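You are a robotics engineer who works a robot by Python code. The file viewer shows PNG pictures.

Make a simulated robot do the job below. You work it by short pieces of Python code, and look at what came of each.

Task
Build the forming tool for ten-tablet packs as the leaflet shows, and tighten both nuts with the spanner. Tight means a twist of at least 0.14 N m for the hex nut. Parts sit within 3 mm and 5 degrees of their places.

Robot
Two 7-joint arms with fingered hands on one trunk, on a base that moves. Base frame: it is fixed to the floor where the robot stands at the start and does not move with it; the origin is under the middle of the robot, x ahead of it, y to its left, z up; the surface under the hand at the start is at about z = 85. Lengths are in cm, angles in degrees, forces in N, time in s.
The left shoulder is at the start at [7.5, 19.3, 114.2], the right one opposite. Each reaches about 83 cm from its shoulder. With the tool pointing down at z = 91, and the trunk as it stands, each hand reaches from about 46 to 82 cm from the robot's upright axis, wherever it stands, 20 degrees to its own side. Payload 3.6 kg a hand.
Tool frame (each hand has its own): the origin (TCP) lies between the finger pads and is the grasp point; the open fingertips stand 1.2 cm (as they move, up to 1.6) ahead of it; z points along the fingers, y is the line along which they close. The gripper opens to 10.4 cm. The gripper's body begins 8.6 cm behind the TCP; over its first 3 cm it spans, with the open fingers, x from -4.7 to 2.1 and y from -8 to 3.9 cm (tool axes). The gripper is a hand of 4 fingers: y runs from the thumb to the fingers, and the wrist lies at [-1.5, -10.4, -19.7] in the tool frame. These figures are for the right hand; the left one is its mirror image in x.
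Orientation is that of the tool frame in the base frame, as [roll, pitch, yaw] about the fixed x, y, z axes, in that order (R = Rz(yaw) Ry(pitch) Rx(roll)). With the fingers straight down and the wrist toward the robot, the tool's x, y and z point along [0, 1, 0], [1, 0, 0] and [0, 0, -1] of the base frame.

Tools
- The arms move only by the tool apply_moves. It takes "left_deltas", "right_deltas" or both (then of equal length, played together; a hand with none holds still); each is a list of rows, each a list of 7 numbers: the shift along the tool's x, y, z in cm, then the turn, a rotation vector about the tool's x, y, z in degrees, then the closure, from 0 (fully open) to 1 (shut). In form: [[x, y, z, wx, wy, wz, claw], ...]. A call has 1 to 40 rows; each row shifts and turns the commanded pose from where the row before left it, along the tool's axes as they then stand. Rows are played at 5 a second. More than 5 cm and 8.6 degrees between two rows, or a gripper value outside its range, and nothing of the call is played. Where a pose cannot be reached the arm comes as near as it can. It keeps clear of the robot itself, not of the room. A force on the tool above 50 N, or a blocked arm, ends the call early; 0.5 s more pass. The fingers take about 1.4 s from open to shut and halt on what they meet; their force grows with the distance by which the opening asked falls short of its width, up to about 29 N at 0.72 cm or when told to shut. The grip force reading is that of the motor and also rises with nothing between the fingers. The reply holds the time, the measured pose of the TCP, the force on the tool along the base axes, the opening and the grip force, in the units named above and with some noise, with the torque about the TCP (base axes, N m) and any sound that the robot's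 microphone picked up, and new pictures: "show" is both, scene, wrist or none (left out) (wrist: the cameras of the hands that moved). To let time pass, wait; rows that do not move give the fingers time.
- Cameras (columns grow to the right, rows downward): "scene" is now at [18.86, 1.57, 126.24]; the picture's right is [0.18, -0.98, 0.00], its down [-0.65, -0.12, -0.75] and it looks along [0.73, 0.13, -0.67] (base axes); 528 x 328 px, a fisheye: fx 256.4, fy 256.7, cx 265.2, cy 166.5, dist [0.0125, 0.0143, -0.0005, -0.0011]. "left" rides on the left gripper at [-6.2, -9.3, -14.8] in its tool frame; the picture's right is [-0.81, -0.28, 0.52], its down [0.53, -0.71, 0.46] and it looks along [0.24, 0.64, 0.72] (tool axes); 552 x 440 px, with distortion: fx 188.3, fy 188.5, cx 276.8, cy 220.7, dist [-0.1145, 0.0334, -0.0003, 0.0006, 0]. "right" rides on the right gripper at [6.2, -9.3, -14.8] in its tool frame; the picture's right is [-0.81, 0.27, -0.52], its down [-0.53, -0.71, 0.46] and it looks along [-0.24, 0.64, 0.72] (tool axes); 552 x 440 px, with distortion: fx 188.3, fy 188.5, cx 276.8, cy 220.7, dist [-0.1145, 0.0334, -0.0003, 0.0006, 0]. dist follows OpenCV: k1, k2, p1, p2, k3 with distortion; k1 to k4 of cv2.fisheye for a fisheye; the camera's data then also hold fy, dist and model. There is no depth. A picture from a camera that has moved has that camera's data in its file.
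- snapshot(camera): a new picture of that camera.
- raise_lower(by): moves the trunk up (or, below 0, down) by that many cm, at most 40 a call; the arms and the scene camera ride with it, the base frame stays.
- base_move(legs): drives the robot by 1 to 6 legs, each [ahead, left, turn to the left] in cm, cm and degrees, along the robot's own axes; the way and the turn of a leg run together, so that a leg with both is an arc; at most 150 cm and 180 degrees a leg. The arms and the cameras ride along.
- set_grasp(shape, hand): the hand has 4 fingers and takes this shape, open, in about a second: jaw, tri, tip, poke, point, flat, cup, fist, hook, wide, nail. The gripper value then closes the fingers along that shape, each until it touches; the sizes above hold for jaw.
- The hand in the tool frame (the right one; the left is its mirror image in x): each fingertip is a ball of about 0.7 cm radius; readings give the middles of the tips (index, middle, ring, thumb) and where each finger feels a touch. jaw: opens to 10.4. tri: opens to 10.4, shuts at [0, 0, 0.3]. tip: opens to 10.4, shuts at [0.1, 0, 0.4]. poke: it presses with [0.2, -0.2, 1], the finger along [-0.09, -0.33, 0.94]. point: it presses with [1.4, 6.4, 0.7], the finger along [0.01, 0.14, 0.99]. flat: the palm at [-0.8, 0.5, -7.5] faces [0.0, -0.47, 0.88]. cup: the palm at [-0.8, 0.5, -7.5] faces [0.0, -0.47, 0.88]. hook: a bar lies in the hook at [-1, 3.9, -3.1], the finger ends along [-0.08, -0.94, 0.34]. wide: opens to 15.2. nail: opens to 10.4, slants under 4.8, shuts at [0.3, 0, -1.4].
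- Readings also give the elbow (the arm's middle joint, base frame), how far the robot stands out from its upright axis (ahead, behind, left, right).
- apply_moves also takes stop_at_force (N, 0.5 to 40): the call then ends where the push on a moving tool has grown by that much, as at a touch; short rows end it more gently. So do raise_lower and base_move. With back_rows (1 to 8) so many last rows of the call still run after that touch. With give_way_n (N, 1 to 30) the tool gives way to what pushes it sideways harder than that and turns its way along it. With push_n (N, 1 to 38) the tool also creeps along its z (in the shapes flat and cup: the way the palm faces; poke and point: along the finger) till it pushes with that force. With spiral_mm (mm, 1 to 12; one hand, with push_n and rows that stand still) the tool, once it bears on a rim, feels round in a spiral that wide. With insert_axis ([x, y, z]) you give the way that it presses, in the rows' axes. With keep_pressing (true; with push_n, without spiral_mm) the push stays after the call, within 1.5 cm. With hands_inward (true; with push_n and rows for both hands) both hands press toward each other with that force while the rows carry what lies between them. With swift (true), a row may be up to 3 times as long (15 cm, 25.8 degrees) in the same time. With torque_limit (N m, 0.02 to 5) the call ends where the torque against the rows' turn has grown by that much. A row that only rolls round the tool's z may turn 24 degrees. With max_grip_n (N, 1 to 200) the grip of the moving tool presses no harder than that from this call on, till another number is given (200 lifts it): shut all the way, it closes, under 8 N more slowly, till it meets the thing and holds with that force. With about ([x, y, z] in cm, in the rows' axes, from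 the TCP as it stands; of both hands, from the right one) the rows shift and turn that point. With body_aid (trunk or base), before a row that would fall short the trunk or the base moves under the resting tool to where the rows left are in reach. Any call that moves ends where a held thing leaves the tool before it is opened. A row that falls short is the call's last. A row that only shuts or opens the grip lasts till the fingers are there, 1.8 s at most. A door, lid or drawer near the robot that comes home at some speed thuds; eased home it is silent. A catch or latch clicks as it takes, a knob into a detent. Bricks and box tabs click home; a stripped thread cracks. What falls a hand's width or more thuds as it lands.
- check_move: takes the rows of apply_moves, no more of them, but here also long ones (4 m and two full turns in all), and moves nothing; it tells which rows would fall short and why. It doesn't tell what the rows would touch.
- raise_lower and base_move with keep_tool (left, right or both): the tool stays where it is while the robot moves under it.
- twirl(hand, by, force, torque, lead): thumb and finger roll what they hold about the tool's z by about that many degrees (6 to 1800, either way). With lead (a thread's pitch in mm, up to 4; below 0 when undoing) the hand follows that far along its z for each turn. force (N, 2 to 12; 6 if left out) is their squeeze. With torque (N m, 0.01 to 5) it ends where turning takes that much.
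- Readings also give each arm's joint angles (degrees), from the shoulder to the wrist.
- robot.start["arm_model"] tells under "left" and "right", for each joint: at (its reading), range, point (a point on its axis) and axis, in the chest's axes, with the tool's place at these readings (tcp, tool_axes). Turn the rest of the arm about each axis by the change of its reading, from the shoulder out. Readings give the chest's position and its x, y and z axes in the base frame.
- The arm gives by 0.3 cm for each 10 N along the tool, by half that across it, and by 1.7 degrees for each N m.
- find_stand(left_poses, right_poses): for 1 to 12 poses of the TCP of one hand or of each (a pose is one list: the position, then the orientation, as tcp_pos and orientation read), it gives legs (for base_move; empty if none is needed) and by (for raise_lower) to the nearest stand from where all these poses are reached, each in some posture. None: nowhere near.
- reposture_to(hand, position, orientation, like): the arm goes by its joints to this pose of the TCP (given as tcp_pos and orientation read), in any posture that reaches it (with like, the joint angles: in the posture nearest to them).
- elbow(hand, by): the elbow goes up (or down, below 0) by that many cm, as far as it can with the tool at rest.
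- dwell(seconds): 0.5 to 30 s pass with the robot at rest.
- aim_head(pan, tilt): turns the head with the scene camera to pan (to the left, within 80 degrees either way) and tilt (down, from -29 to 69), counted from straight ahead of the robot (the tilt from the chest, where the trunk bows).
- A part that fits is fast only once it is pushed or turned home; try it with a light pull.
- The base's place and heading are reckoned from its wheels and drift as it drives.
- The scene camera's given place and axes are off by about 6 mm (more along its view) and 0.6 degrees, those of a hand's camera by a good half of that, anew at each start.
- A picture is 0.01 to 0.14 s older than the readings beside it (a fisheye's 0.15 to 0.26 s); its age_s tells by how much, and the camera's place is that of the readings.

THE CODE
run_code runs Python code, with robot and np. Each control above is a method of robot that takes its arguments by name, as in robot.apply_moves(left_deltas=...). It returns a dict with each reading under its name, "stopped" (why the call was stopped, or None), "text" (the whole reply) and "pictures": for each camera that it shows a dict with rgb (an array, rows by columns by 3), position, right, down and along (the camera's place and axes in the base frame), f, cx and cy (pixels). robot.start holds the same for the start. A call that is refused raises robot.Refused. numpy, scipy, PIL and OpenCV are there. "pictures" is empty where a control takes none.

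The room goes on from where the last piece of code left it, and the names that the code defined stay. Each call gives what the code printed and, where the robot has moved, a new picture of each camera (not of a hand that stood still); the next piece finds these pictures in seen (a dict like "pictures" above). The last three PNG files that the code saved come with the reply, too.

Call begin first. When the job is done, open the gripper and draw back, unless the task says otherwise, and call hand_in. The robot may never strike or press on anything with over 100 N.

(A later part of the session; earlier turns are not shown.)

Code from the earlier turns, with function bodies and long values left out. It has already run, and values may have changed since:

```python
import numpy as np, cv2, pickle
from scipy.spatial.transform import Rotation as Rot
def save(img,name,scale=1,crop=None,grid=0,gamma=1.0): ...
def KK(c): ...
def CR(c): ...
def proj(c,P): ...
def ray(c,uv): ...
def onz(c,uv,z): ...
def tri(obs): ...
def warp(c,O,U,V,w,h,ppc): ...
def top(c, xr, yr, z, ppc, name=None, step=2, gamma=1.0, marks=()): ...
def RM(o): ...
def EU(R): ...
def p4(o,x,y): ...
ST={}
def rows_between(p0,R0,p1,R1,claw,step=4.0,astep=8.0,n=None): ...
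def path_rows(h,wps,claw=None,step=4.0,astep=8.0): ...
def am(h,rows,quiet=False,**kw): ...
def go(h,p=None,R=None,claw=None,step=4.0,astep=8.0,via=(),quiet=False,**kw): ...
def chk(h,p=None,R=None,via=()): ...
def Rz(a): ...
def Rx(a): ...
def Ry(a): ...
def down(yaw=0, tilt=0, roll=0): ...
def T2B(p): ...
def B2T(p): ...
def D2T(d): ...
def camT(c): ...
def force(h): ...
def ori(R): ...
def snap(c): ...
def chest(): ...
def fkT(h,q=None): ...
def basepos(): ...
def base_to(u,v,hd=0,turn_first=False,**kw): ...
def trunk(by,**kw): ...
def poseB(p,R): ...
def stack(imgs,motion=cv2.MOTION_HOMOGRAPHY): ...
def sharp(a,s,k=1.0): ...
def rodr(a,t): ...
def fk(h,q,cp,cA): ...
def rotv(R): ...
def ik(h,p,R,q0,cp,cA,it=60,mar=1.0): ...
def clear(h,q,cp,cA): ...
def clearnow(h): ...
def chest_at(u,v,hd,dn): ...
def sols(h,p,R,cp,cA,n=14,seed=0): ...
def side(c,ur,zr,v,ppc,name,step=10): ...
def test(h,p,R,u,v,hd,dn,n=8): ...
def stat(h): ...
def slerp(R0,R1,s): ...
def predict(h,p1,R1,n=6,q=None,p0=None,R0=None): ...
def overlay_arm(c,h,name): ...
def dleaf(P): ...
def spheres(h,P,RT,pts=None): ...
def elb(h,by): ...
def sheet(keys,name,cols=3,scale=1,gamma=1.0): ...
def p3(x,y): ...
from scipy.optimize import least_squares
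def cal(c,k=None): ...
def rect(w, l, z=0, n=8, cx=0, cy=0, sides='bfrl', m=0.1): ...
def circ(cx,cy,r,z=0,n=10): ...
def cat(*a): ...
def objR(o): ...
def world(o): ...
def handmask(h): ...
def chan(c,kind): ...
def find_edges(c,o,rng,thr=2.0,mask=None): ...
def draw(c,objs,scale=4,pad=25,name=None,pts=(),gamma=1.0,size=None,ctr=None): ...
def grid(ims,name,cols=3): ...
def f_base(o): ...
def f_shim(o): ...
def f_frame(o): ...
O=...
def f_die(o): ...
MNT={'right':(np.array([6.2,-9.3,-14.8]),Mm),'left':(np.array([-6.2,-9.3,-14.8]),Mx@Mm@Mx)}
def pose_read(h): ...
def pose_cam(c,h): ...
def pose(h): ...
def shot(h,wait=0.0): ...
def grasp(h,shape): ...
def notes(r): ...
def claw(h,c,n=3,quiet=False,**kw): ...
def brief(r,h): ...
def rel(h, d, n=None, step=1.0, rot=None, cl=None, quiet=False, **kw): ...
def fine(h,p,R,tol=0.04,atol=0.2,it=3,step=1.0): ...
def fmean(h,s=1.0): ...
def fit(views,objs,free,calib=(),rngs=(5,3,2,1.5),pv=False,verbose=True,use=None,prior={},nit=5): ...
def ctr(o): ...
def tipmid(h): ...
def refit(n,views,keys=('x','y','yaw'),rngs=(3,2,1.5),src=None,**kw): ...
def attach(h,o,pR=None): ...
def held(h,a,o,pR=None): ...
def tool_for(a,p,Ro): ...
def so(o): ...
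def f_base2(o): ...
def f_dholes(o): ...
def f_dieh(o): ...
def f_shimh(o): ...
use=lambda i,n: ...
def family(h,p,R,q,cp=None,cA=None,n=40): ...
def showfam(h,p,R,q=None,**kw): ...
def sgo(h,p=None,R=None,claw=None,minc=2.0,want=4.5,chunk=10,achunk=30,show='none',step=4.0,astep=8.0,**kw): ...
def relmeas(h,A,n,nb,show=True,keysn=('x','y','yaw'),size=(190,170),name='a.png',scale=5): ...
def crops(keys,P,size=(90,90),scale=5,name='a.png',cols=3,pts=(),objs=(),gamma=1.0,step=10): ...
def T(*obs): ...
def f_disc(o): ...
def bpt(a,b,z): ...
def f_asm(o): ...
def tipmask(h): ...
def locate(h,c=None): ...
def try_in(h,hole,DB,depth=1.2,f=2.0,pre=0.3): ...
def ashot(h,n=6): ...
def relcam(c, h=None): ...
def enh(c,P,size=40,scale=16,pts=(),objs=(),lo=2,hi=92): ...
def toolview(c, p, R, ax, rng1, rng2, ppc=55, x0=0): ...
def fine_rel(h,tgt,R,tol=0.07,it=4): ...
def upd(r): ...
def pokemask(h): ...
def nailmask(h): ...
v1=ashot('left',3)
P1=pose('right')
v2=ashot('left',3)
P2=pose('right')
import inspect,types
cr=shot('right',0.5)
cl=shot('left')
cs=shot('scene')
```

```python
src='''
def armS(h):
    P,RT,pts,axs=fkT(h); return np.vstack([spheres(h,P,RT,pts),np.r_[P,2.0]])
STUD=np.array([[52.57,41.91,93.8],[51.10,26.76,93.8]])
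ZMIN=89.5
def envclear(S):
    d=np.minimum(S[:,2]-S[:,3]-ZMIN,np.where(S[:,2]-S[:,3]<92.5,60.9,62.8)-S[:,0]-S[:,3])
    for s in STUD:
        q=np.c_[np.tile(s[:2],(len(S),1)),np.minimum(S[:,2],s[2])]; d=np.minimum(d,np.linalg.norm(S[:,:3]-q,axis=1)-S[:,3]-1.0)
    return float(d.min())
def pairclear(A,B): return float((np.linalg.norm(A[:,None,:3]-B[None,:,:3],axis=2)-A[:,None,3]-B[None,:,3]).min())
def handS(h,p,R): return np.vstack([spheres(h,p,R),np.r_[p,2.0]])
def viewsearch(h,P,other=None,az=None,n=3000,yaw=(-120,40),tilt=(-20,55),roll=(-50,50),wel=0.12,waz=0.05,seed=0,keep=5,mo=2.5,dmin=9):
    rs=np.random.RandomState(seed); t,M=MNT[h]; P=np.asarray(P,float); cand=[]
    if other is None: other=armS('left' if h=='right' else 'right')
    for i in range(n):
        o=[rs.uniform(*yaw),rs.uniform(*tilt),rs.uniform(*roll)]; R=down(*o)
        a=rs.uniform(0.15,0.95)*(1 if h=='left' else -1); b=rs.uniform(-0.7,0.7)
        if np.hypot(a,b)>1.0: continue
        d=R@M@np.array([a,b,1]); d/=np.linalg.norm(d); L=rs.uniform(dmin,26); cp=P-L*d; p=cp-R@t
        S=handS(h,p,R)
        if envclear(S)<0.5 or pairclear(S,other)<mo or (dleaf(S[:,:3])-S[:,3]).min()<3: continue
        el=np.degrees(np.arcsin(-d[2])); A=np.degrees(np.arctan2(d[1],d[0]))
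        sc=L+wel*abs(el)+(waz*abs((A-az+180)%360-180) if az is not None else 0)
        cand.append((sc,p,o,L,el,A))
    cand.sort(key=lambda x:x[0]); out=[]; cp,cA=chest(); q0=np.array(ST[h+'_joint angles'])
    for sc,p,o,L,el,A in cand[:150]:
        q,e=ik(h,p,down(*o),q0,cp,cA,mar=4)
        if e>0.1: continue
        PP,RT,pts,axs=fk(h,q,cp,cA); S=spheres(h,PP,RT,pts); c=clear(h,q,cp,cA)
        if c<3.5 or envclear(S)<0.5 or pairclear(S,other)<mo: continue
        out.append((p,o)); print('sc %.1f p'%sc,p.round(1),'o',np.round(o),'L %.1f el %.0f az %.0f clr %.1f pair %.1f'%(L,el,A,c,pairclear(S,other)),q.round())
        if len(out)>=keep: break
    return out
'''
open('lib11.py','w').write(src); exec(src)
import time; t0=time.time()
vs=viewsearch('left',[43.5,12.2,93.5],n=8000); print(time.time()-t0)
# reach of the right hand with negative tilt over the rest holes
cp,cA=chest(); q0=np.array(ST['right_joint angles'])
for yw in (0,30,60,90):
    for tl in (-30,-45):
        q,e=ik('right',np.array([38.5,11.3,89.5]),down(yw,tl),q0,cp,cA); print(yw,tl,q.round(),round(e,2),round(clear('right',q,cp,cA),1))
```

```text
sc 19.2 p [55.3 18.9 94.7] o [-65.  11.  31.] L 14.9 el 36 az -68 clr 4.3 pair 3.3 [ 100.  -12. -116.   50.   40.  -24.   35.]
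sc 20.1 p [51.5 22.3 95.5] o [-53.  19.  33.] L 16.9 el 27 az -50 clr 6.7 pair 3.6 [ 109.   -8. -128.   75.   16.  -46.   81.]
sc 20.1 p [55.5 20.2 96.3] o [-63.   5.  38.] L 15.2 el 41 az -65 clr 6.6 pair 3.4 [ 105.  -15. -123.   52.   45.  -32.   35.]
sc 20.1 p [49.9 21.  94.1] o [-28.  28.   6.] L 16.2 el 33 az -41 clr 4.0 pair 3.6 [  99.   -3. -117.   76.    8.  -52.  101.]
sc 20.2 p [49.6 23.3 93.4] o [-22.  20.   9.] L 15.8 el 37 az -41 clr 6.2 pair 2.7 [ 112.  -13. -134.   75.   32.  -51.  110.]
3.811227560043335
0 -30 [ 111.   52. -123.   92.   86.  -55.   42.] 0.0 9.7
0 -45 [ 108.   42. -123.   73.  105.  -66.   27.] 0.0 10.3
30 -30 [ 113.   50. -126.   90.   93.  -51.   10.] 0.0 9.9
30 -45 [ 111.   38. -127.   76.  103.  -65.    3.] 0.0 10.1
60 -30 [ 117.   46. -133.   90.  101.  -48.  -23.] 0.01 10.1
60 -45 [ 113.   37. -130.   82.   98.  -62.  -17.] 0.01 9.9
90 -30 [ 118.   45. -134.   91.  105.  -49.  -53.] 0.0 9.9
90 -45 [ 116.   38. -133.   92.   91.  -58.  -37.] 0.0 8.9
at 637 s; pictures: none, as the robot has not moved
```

```python
sgo('left',[50.5,23.0,100.5],down(-53,19,33))
sgo('left',[50.5,22.5,97.5],down(-53,19,33),step=2,stop_at_force=5)
w1=shot('left',0.6); r1=shot('right'); W=[(w1,pose('right'))]
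p,R=pose('right'); print(cal(w1)['position'],p,ori(R))
crops([w1],p+R@[0,1,1],size=(110,110),scale=8,cols=1,pts=[p+R@t for t in np.array(ST['right_fingertips'])]); save(w1,'b.png',1.5)
```

```text
left at [ 50.35  22.89 100.6 ] [-52.7  18.8  33. ] q [ 100.    2. -104.   84.   15.  -56.   56.] clear 5.0 op 1.98 F [ 0.2 -0.6  0.4]
left at [50.54 22.55 97.62] [-53.   19.   33.1] q [ 103.   -2. -115.   80.   14.  -52.   68.] clear 5.9 op 1.98 F [ 0.5 -0.  -0.6]
[ 32.71  24.09 103.  ] [41.98 12.17 95.12] [ 0.13 -0.11 -0.04]
at 643 s; pictures: scene, left, a.png, b.png
```

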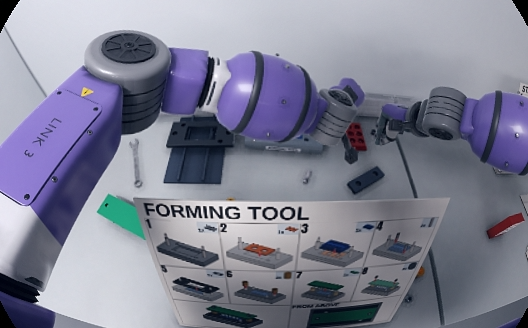

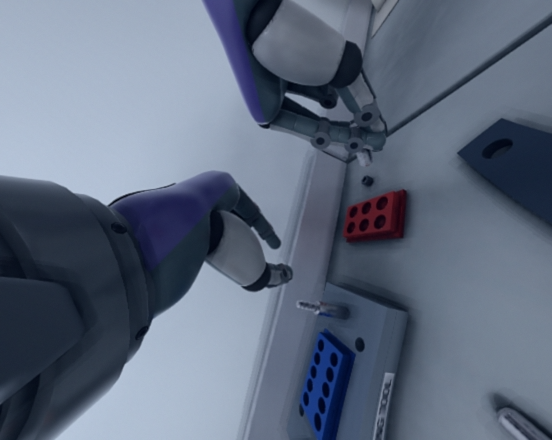

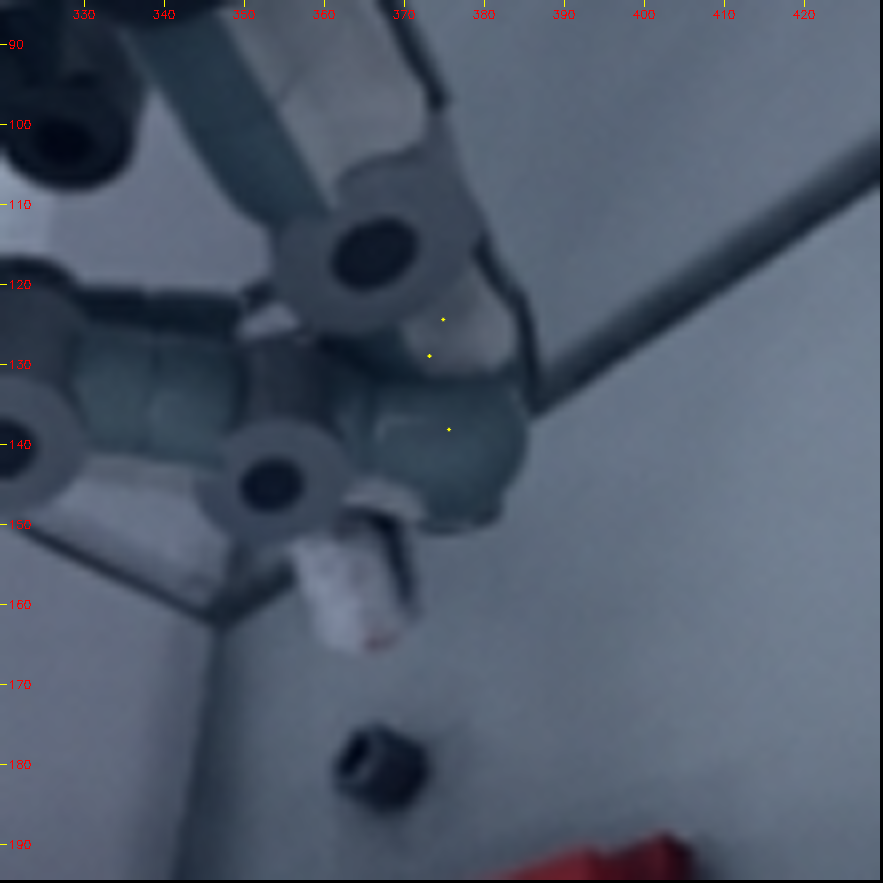

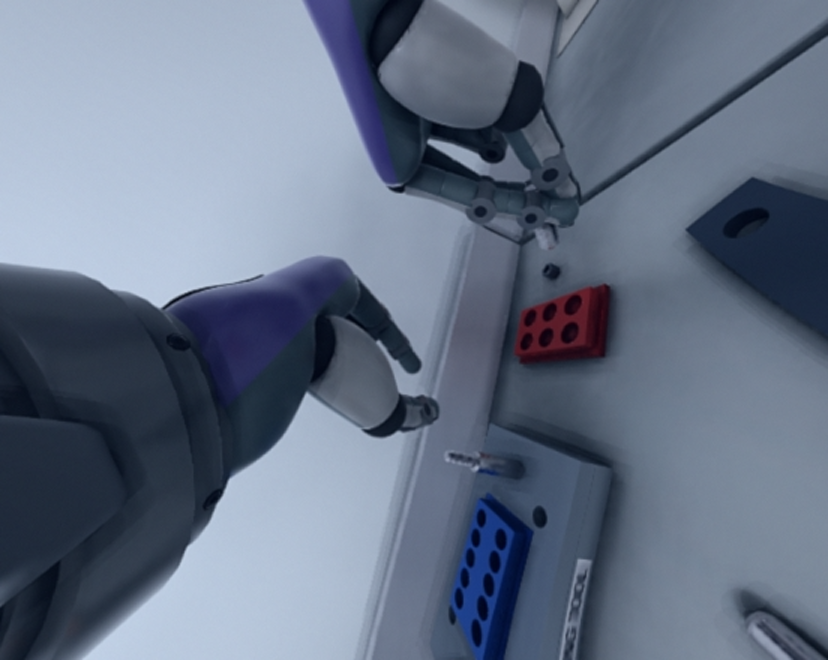

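```python
def pc(h,p,R):
    cp,cA=chest(); q,e=ik(h,np.asarray(p,float),R,np.array(ST[h+'_joint angles']),cp,cA); P,RT,pts,axs=fk(h,q,cp,cA)
    S=np.vstack([spheres(h,P,RT,pts),np.r_[P,2.]]); return round(pairclear(S,armS('left' if h=='right' else 'right')),1),round(envclear(S),1),round(clear(h,q,cp,cA),1),round(e,2)
tg=[([39.5,11.5,95.5],down(20,-35)),([39.5,11.5,95.5],down(55,-35)),([39.5,11.5,95.5],down(90,-35))]
for p,R in tg: print(pc('right',p,R))
if all(pc('right',p,R)[0]>1.5 for p,R in tg):
    for p,R in tg:
        sgo('right',p,R,astep=5,step=2)
        w=shot('left',0.6); W.append((w,pose('right'))); print(ST['right_fingertips'],ST['right_grip_force'])
    ims=[]
    crops([w for w,_ in W[1:]],np.array([39.8,11.8,94.3]),size=(80,80),scale=8,cols=3)
```

```text
(2.4, 2.5, 13.1, np.float64(0.0))
(0.6, 2.5, 12.8, np.float64(0.01))
(0.7, 2.5, 11.9, np.float64(0.0))
at 643 s; pictures: none, as the robot has not moved
```

```python
sgo('left',[50.0,25.0,98.0],down(-53,19,33),step=2,stop_at_force=5)
for p,R in tg: print(pc('right',p,R))
if all(pc('right',p,R)[0]>1.5 for p,R in tg):
    for p,R in tg:
        sgo('right',p,R,astep=5,step=2)
        w=shot('left',0.6); W.append((w,pose('right'))); print(ST['right_fingertips'],ST['right_grip_force'])
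    crops([w for w,_ in W[1:]],np.array([39.8,11.8,94.3]),size=(80,80),scale=8,cols=3)
```

```text
left at [49.95 25.   98.09] [-52.9  19.   33.1] q [ 104.    3. -115.   86.   12.  -54.   68.] clear 6.1 op 1.98 F [-0.3  0.4  1. ]
(4.5, 2.5, 13.1, np.float64(0.0))
(2.5, 2.5, 12.8, np.float64(0.01))
(2.5, 2.5, 11.9, np.float64(0.0))
right at [39.52 11.52 95.52] [ 19.8 -34.9  -0.3] q [ 114.   50. -116.   88.   94.  -68.   17.] clear 12.4 op 0.0 F [ 0.2 -0.3 -0.7]
[[0.78, 0.15, 0.26], [-0.86, 0.44, 0.31], [-2.57, -0.44, -6.6], [0.02, 0.18, -0.03]] 17.2
right at [39.34 11.38 95.79] [ 55.  -34.9   0.1] q [ 113.   49. -114.   89.   95.  -68.  -16.] clear 11.8 op 0.0 F [ 0.6  0.5 -1.1]
[[0.78, 0.15, 0.26], [-0.86, 0.44, 0.31], [-2.57, -0.44, -6.6], [0.02, 0.18, -0.03]] 17.1
right at [39.44 11.44 95.42] [ 90.  -34.8  -0.1] q [ 111.   49. -113.   93.   94.  -69.  -47.] clear 11.0 op 0.0 F [-0.4 -0.  -0.6]
[[0.78, 0.15, 0.26], [-0.86, 0.44, 0.31], [-2.57, -0.44, -6.6], [0.02, 0.18, -0.03]] 17.7
at 653 s; pictures: scene, right, left, a.png
```

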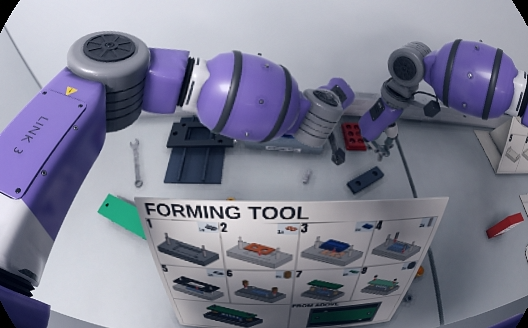

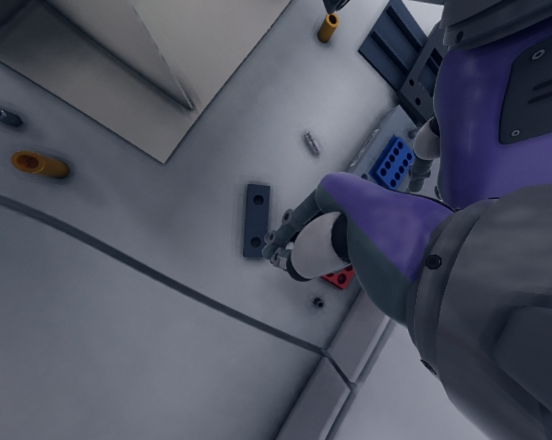

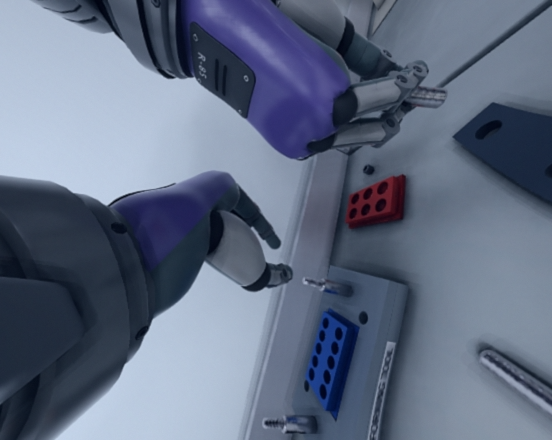

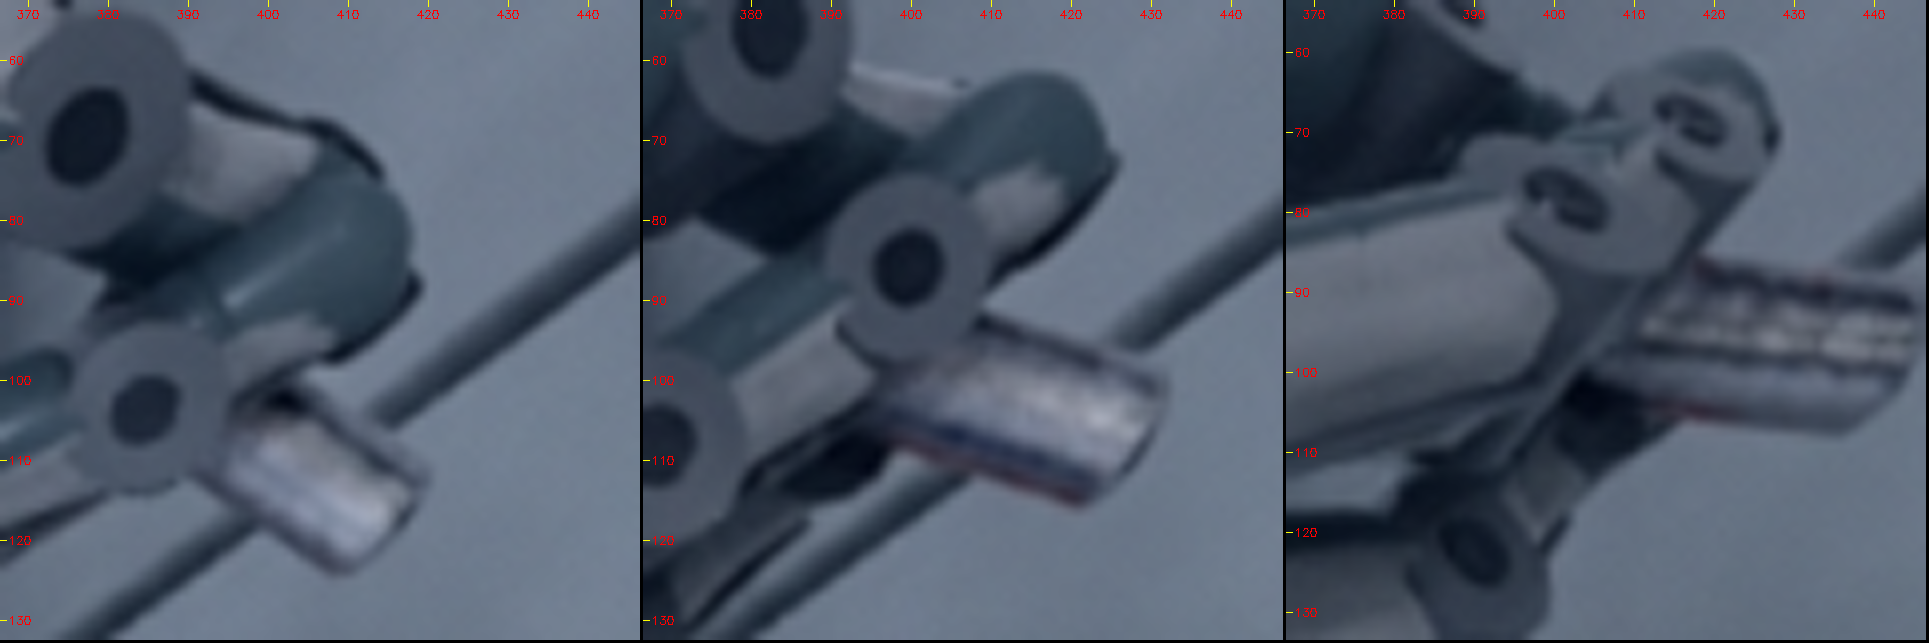

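```python
src='''
def cylfit(obs,x0,r0=0.6,rs=0.02):
    # obs: (view,(p,R),side pixels,end pixels); x=foot(3), dir tilt(2) ; dir points from the top to the foot
    def ax(x): d=np.array([np.tan(np.radians(x[3])),np.tan(np.radians(x[4])),1.]); return d/np.linalg.norm(d)
    def res(x):
        d=ax(x); out=[]
        for c,(p,R),sd,en in obs:
            c=cal(c); o=R.T@(c['position']-p)
            for uv in sd:
                r=R.T@ray(c,uv); n=np.cross(r,d); n/=np.linalg.norm(n); out.append(abs((x[:3]-o)@n)-x[5])
            for uv in en:
                r=R.T@ray(c,uv); t=((x[:3]-o)@d)/(r@d); out.append((np.linalg.norm(o+t*r-x[:3])-(x[5]-0.05))*abs(r@d))
        return np.r_[out,(x[5]-r0)*0.03/rs]
    s=least_squares(res,np.r_[x0,r0]); print('foot',s.x[:3],'dir',ax(s.x).round(3),'r',s.x[5].round(3),'res',s.fun)
    return s.x[:3],ax(s.x)
def cylpts(f,d,L=3.5,r=0.6,n=16):
    a=np.cross(d,[1,0.3,0.1]); a/=np.linalg.norm(a); b=np.cross(d,a); t=np.arange(n)*2*np.pi/n
    c=r*(np.cos(t)[:,None]*a+np.sin(t)[:,None]*b); return np.vstack([f+c,f-L*d+c])
'''
open('lib12.py','w').write(src); exec(src)
obs=[(W[1][0],W[1][1],[(406.5,102.3),(419,111.0),(390.9,112.3),(407.75,124.0)],[(417.75,117.5)]),
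(W[2][0],W[2][1],[(409.9,91.9),(431.1,99),(397.4,108.4),(420.5,115.75)],[(429.25,109.4)]),
(W[3][0],W[3][1],[(418.25,85.4),(443.9,88.9),(415.75,106),(435.1,107.9)],[(442.6,101.6)])]
ft,dr=cylfit(obs,[0,2.3,1.8,0,35],rs=0.1)
p,R=pose('right'); print('dir in table',R@dr,'foot',p+R@ft)
ims=[draw(w,[],scale=7,pts=[pp+RR@q for q in cylpts(ft,dr)],size=(70,70)) for w,(pp,RR) in W]
grid(ims,'a.png',4)
```

```text
foot [1.02 2.56 1.54] dir [0.36 0.48 0.8 ] r 0.563 res [-0.01 -0.02 -0.04 -0.02  0.02 -0.   -0.02  0.05  0.01  0.07  0.04  0.01  0.03 -0.02 -0.11 -0.01]
dir in table [-0.36 -0.07 -0.93] foot [38.44 12.67 92.7 ]
at 653 s; pictures: a.png
```

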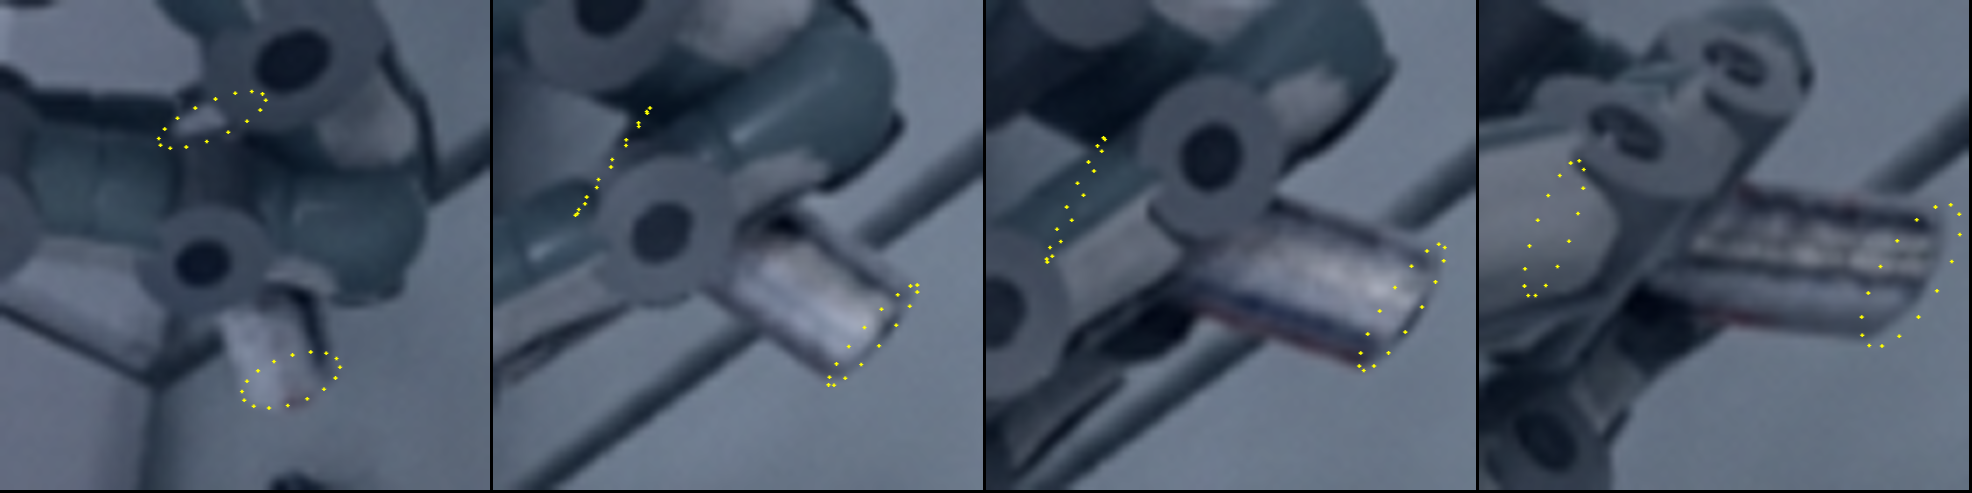

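```python
def plumb(R,d):
    a=R@d; b=np.array([0,0,-1.]); v=np.cross(a,b); s=np.linalg.norm(v)
    return Rot.from_rotvec(v/s*np.arctan2(s,a@b)).as_matrix()@R
H2=np.array([39.22,11.32,86.4]); H1=np.array([36.16,16.50,86.4])
for yw in (20,40,60,80):
    R=plumb(down(yw,-35),dr); p=H2+[0,0,2]-R@ft
    cp,cA=chest(); q,e=ik('right',p,R,np.array(ST['right_joint angles']),cp,cA)
    print(yw,ori(R).round(),p,pc('right',p,R),q.round())
```

```text
20 [  7. -28. -25.] [37.88 10.87 91.23] (0.1, -1.1, 7.1, np.float64(0.0)) [ 110.   47. -121.  102.   64.  -71.   44.]
40 [ 27. -28. -25.] [38.12 10.44 91.23] (2.8, -1.1, 6.2, np.float64(0.0)) [ 111.   51. -121.  106.   59.  -65.   28.]
60 [ 47. -28. -25.] [38.48 10.12 91.23] (5.7, -1.0, 5.5, np.float64(0.03)) [ 110.   56. -120.  110.   56.  -58.    8.]
80 [ 67. -28. -25.] [38.94  9.94 91.23] (6.6, -1.1, 4.7, np.float64(0.0)) [ 108.   61. -119.  110.   59.  -50.  -16.]
at 653 s; pictures: none, as the robot has not moved
```

```python
RP=plumb(down(60,-35),dr)
sgo('right',H2+[0,0,5]-RP@ft,RP,astep=5,step=2)
elb('right',4)
sgo('right',H2+[0,0,1.0]-RP@ft,RP,step=1,stop_at_force=3)
vs=viewsearch('left',H2+[0,0,.5],n=8000,keep=4)
w=shot('left',0.6); r=shot('right'); p,R=pose('right'); W.append((w,(p,R)))
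print('foot',p+R@ft,R@dr)
ring=H2+circ(0,0,0.72,n=16)[0]
ims=[draw(c,[],scale=8,pts=np.vstack([[p+R@q for q in cylpts(ft,dr)],ring]),size=(90,90)) for c in (w,r)]
grid(ims,'a.png',2)
```

```text
right at [38.33 10.13 94.19] [ 47.3 -28.5 -24.3] q [ 112.   58. -117.  112.   60.  -62.    4.] clear 5.9 op 0.0 F [ 0.3  0.8 -0.2]
right q [ 125.   52. -135.  112.   63.  -52.   10.] clear 5.9 el [ 17.4  -3.6 131. ]
right at [38.41 10.07 90.29] [ 46.8 -28.5 -24.6] q [ 115.   53. -130.  109.   57.  -53.   12.] clear 5.4 op 0.0 F [-1.  -0.4  0.3]
sc 26.0 p [49.2 23.3 93.5] o [-60.  23.  28.] L 21.9 el 34 az -67 clr 3.6 pair 3.7 [  96.    6. -115.   82.   -1.  -39.   74.]
sc 27.4 p [50.4 23.  95.4] o [-74.  24.  35.] L 23.6 el 32 az -75 clr 4.3 pair 4.7 [  97.    8. -114.   80.  -12.  -29.   73.]
sc 29.9 p [51.  23.  92.4] o [-59. -11.  17.] L 23.0 el 58 az -88 clr 6.6 pair 3.5 [ 106.  -19. -129.   39.  105.  -37.   -5.]
sc 30.6 p [53.4 17.5 96.3] o [-78.   4.  24.] L 24.0 el 55 az -93 clr 6.2 pair 5.3 [ 104.  -15. -118.   41.  108.  -22.  -32.]
foot [39.15 11.25 87.48] [ 0. -0. -1.]
at 659 s; pictures: scene, right, a.png
```

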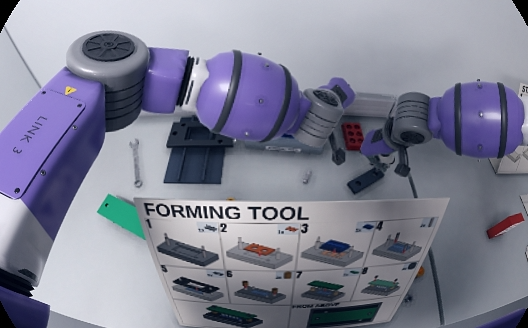

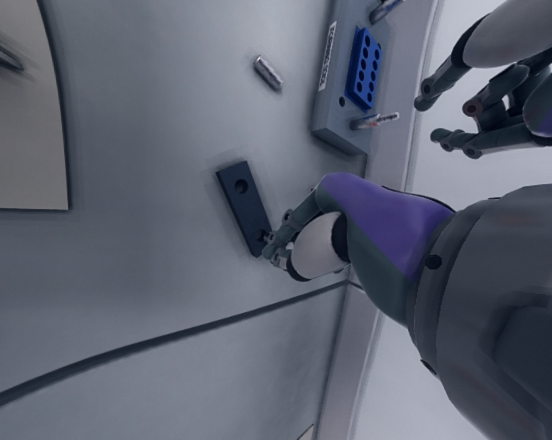

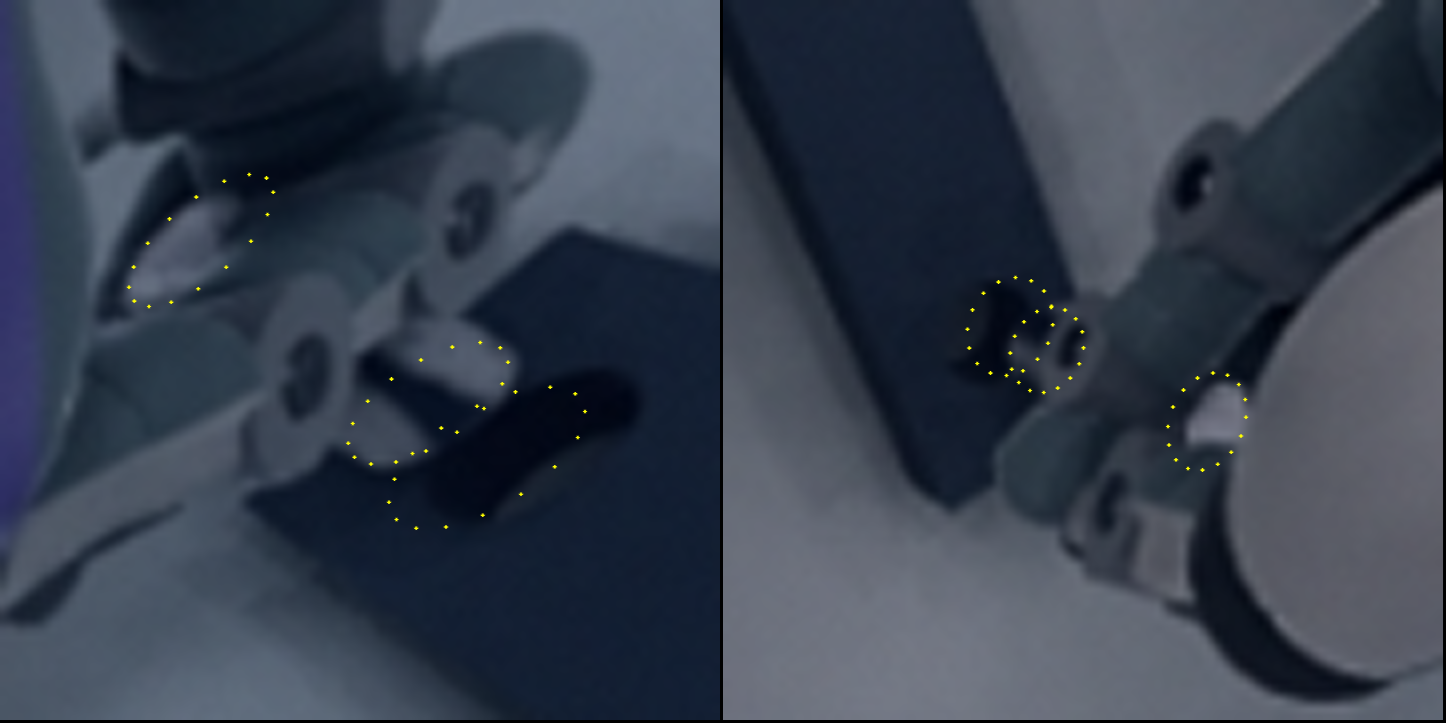

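```python
ims=[top(cal(c),(32,43),(7,20),86.4,50,step=1,gamma=0.5,marks=[H1,H2]) for c in (w,r,cr)]
grid(ims,'a.png',3)
```

```text
at 659 s; pictures: a.png
```

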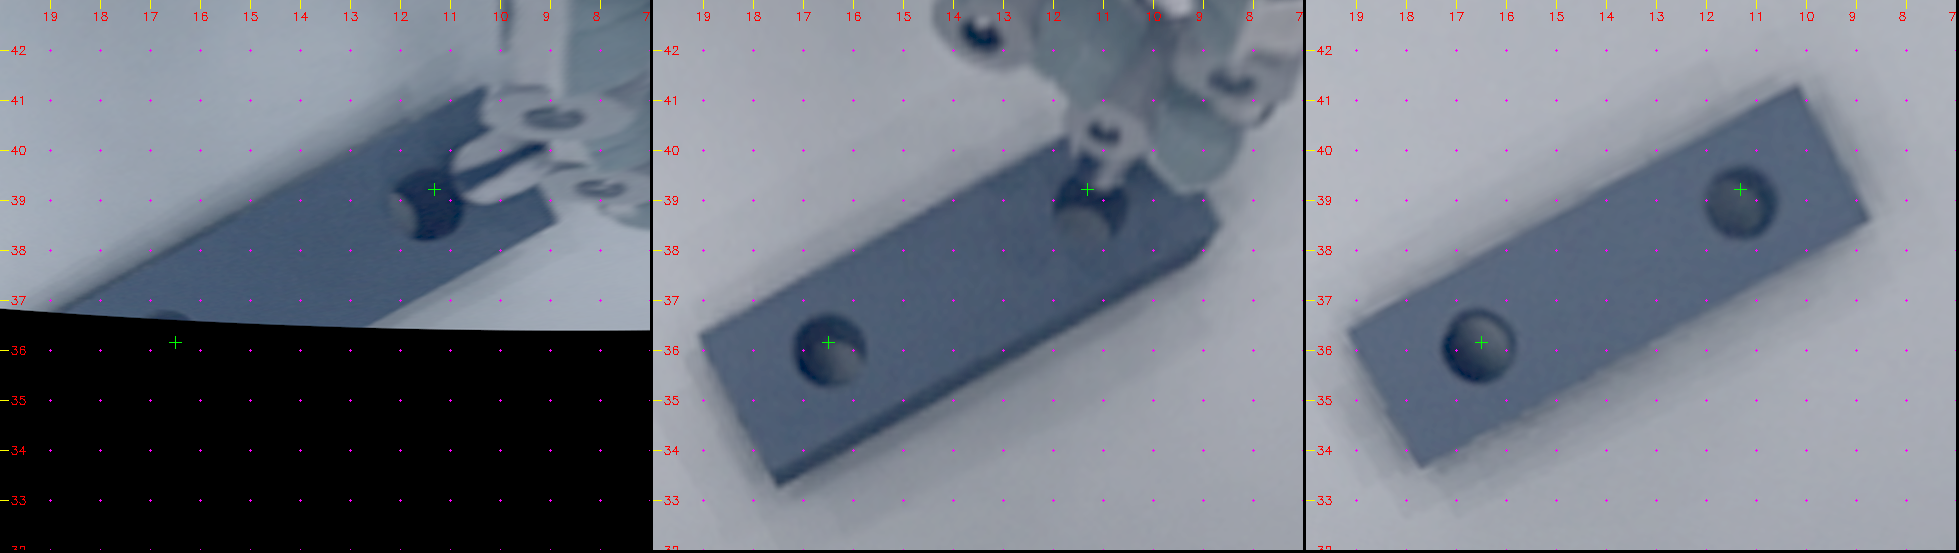

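```python
H2=np.array([38.92,11.36,86.4]); H1=np.array([36.05,16.52,86.4])
fine('right',H2+[0,0,0.5]-RP@ft,RP,tol=0.06)
print(fmean('right'))
r_=rel('right',[0,0,-1.35],step=0.15,stop_at_force=2)
print(fmean('right'))
w=shot('left',0.3); r=shot('right'); p,R=pose('right')
print('foot',p+R@ft,R@dr)
ring=H2+circ(0,0,0.72,n=16)[0]
ims=[draw(c,[],scale=8,pts=np.vstack([[p+R@q for q in cylpts(ft,dr)],ring]),size=(90,90),gamma=.7) for c in (w,r)]
grid(ims,'a.png',2)
```

```text
right fine [38.34 10.33 89.74] [ 46.8 -28.5 -24.5] err [0.16 0.17 0.02] clr 5.2
(array([ 0.25, -0.44, -0.2 ]), array([0.  , 0.  , 0.03]))
t 664.1 right p [38.35 10.31 88.95] ytr [ 46.7 -28.4 -24.5] F [-0.   1.   0.6] T [-0.02 -0.03  0.01] op 0.0 gf 19.2 clr 5.1 STOP: stopped in row 7 (right hand): the force on the tool changed by as much as was asked; the commanded pose now lies on the row's line, as far along as the tool got ['right_touch: [[0.27, 1.14, -0.97], [-0.86, 1.36, -0.69], -, -]', "stopped in row 7 (right hand): the force on the tool changed by as much as was asked; the commanded pose now lies on the row's line, as far along as the tool got"]
(array([-0.89, -0.19, -0.3 ]), array([ 0.04,  0.  , -0.01]))
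Traceback (most recent call last):
  File "code114", line 6, in <module>
    w=shot('left',0.3); r=shot('right'); p,R=pose('right')
Refused: 0.3 is not a number from 0.5 to 30
at 665 s; pictures: scene, right
```

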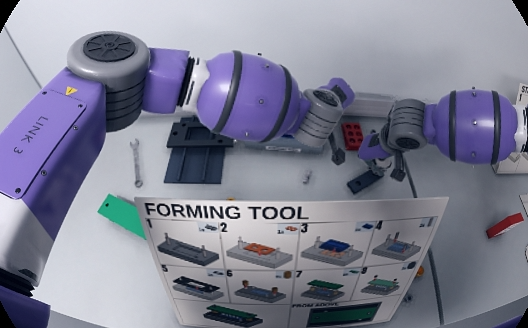

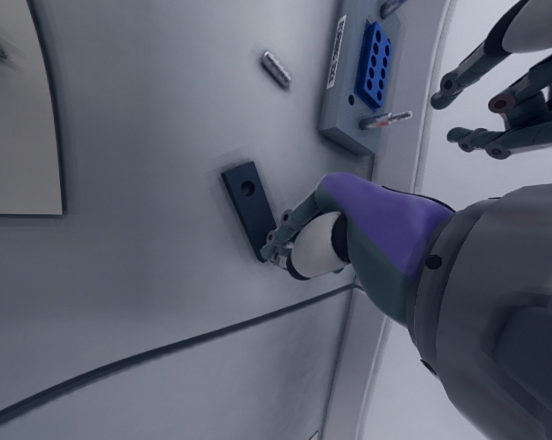

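```python
def look2(ft,dr,H,rr=0.72,size=90,sc=8):
    w=shot('left',0.5); r=shot('right'); p,R=pose('right')
    print('foot',p+R@ft,R@dr,ST['right_fingertips'])
    ring=H+circ(0,0,rr,n=16)[0]
    ims=[draw(c,[],scale=sc,pts=np.vstack([[p+R@q for q in cylpts(ft,dr)],ring]),size=(size,size),gamma=.7) for c in (w,r)]
    grid(ims,'a.png',2); return w,r
w,r=look2(ft,dr,H2)
```

```text
foot [39.12 11.5  86.15] [ 0. -0. -1.] [[1.03, 0.23, 0.43], [-0.87, 0.28, 0.3], [-2.57, -0.44, -6.6], [0.13, 0.26, -0.07]]
at 666 s; pictures: scene, a.png
```

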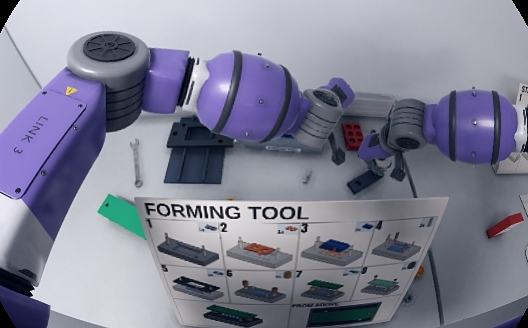

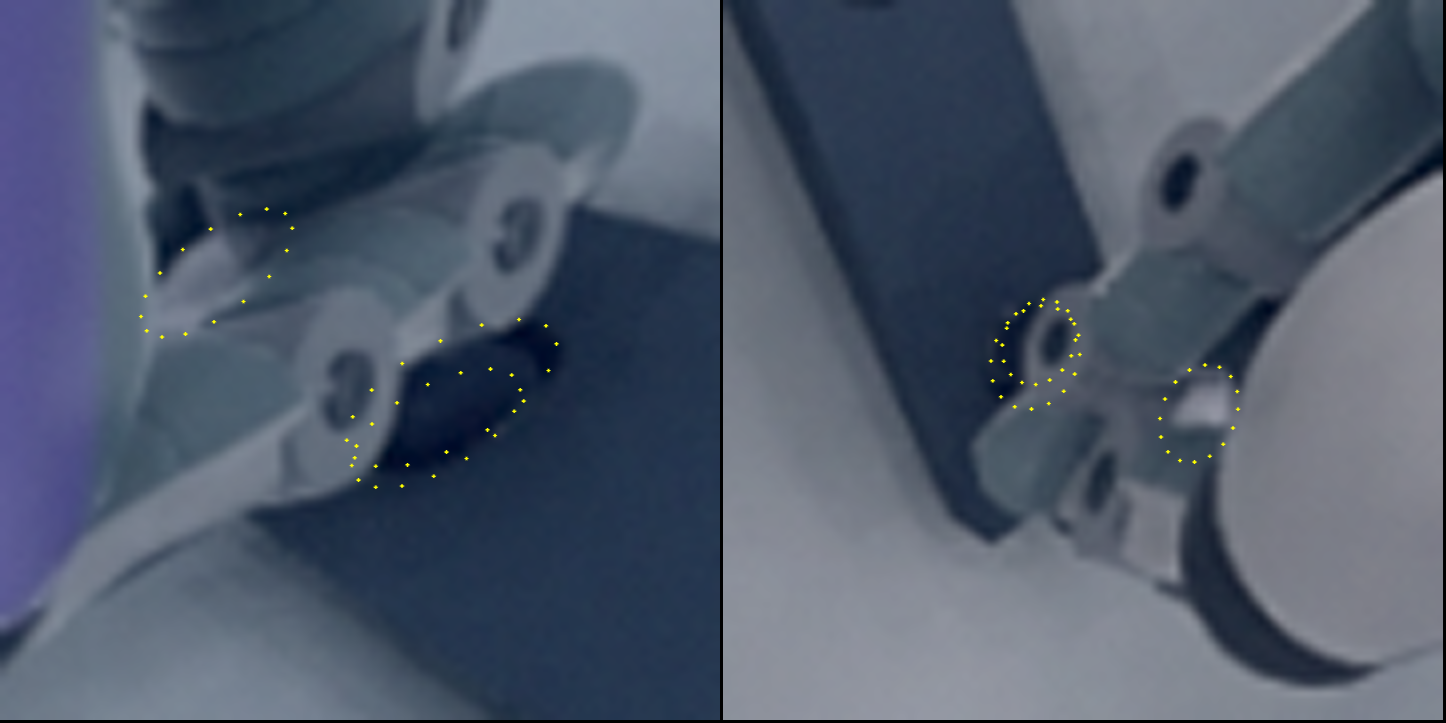

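```python
r_=rel('right',[-0.1,-0.08,-0.75],step=0.15,stop_at_force=3)
print(fmean('right'))
w,r=look2(ft,dr,H2)
```

```text
t 667.3 right p [38.34 10.17 88.32] ytr [ 47.2 -28.6 -24.5] F [-0.3 -0.5  0.1] T [-0.04 -0.03 -0.06] op 0.0 gf 18.3 clr 4.7  ['right_touch: [[0.62, 1.05, -1.01], [-0.3, 1.56, -0.55], -, -]']
(array([-0.51, -1.33, -0.7 ]), array([ 0.03, -0.08,  0.01]))
foot [39.08 11.38 85.49] [-0. -0. -1.] [[0.97, 0.1, 0.31], [-0.87, 0.28, 0.3], [-2.57, -0.44, -6.6], [0.07, 0.27, -0.06]]
at 669 s; pictures: scene, right, a.png
```

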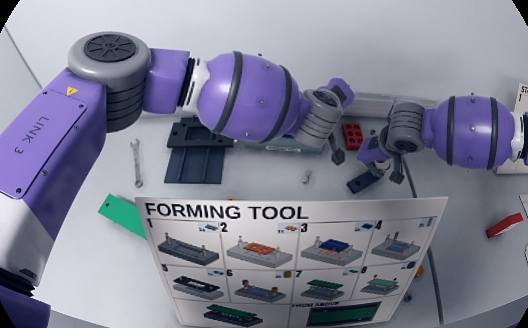

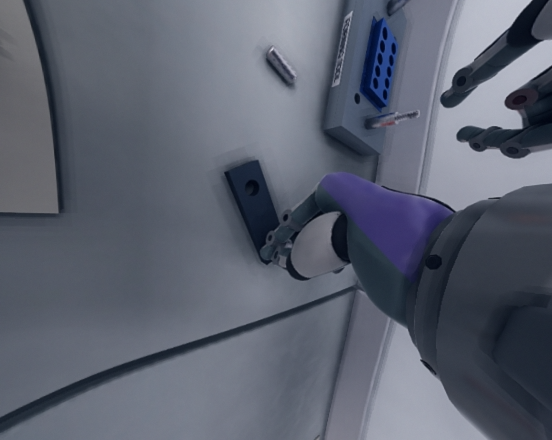

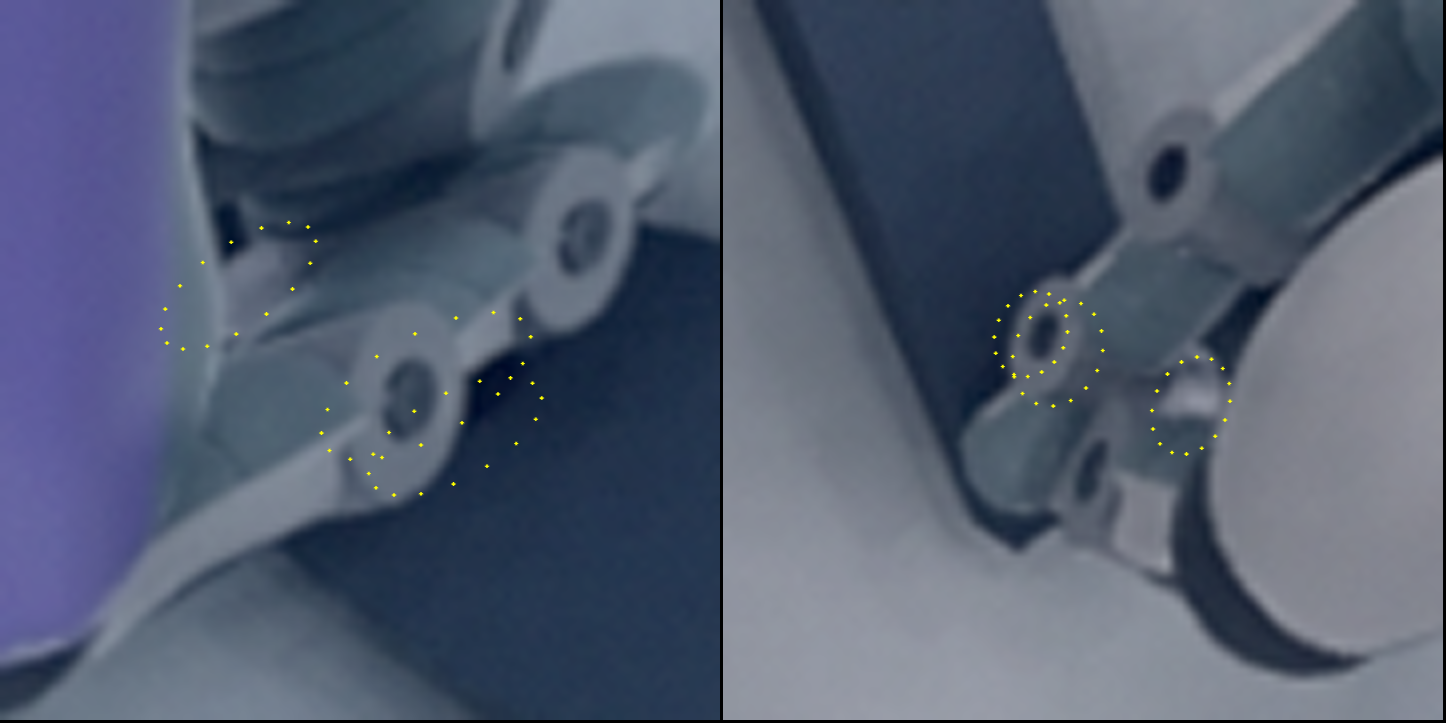

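```python
claw('right',1.0,n=5,max_grip_n=1.5)
print(fmean('right'))
w,r=look2(ft,dr,H2); print(notes(robot.dwell(seconds=0.5)))
```

```text
right claw 1.0 op 0.0 gf 1.2 tips [[0.84, 0.43, 0.35], [-0.93, 0.38, 0.39], [-2.54, -0.61, -6.0], [0.06, 0.11, -0.02]] F [ 0.9 -0.9 -0.7] ['left_mean force: [0.03, -0.12, -0.1]', 'right_mean force: [-0.19, -0.3, -0.27]', 'right_touch: [[0.61, 1.15, -0.93], [-0.38, 1.61, -0.53], -, -]']
(array([ 0.6 , -0.85, -0.5 ]), array([-0.05,  0.03,  0.  ]))
foot [39.09 11.37 85.49] [-0. -0. -1.] [[0.84, 0.43, 0.35], [-0.86, 0.54, 0.38], [-2.51, -0.59, -5.78], [0.06, 0.11, -0.02]]
['left_mean force: [0.29, 0.18, 0.41]', 'right_mean force: [0.32, -0.99, -0.45]', 'right_touch: [[0.54, 1.11, -0.88], [-0.39, 1.77, -0.68], -, -]']
at 672 s; pictures: scene, a.png
```

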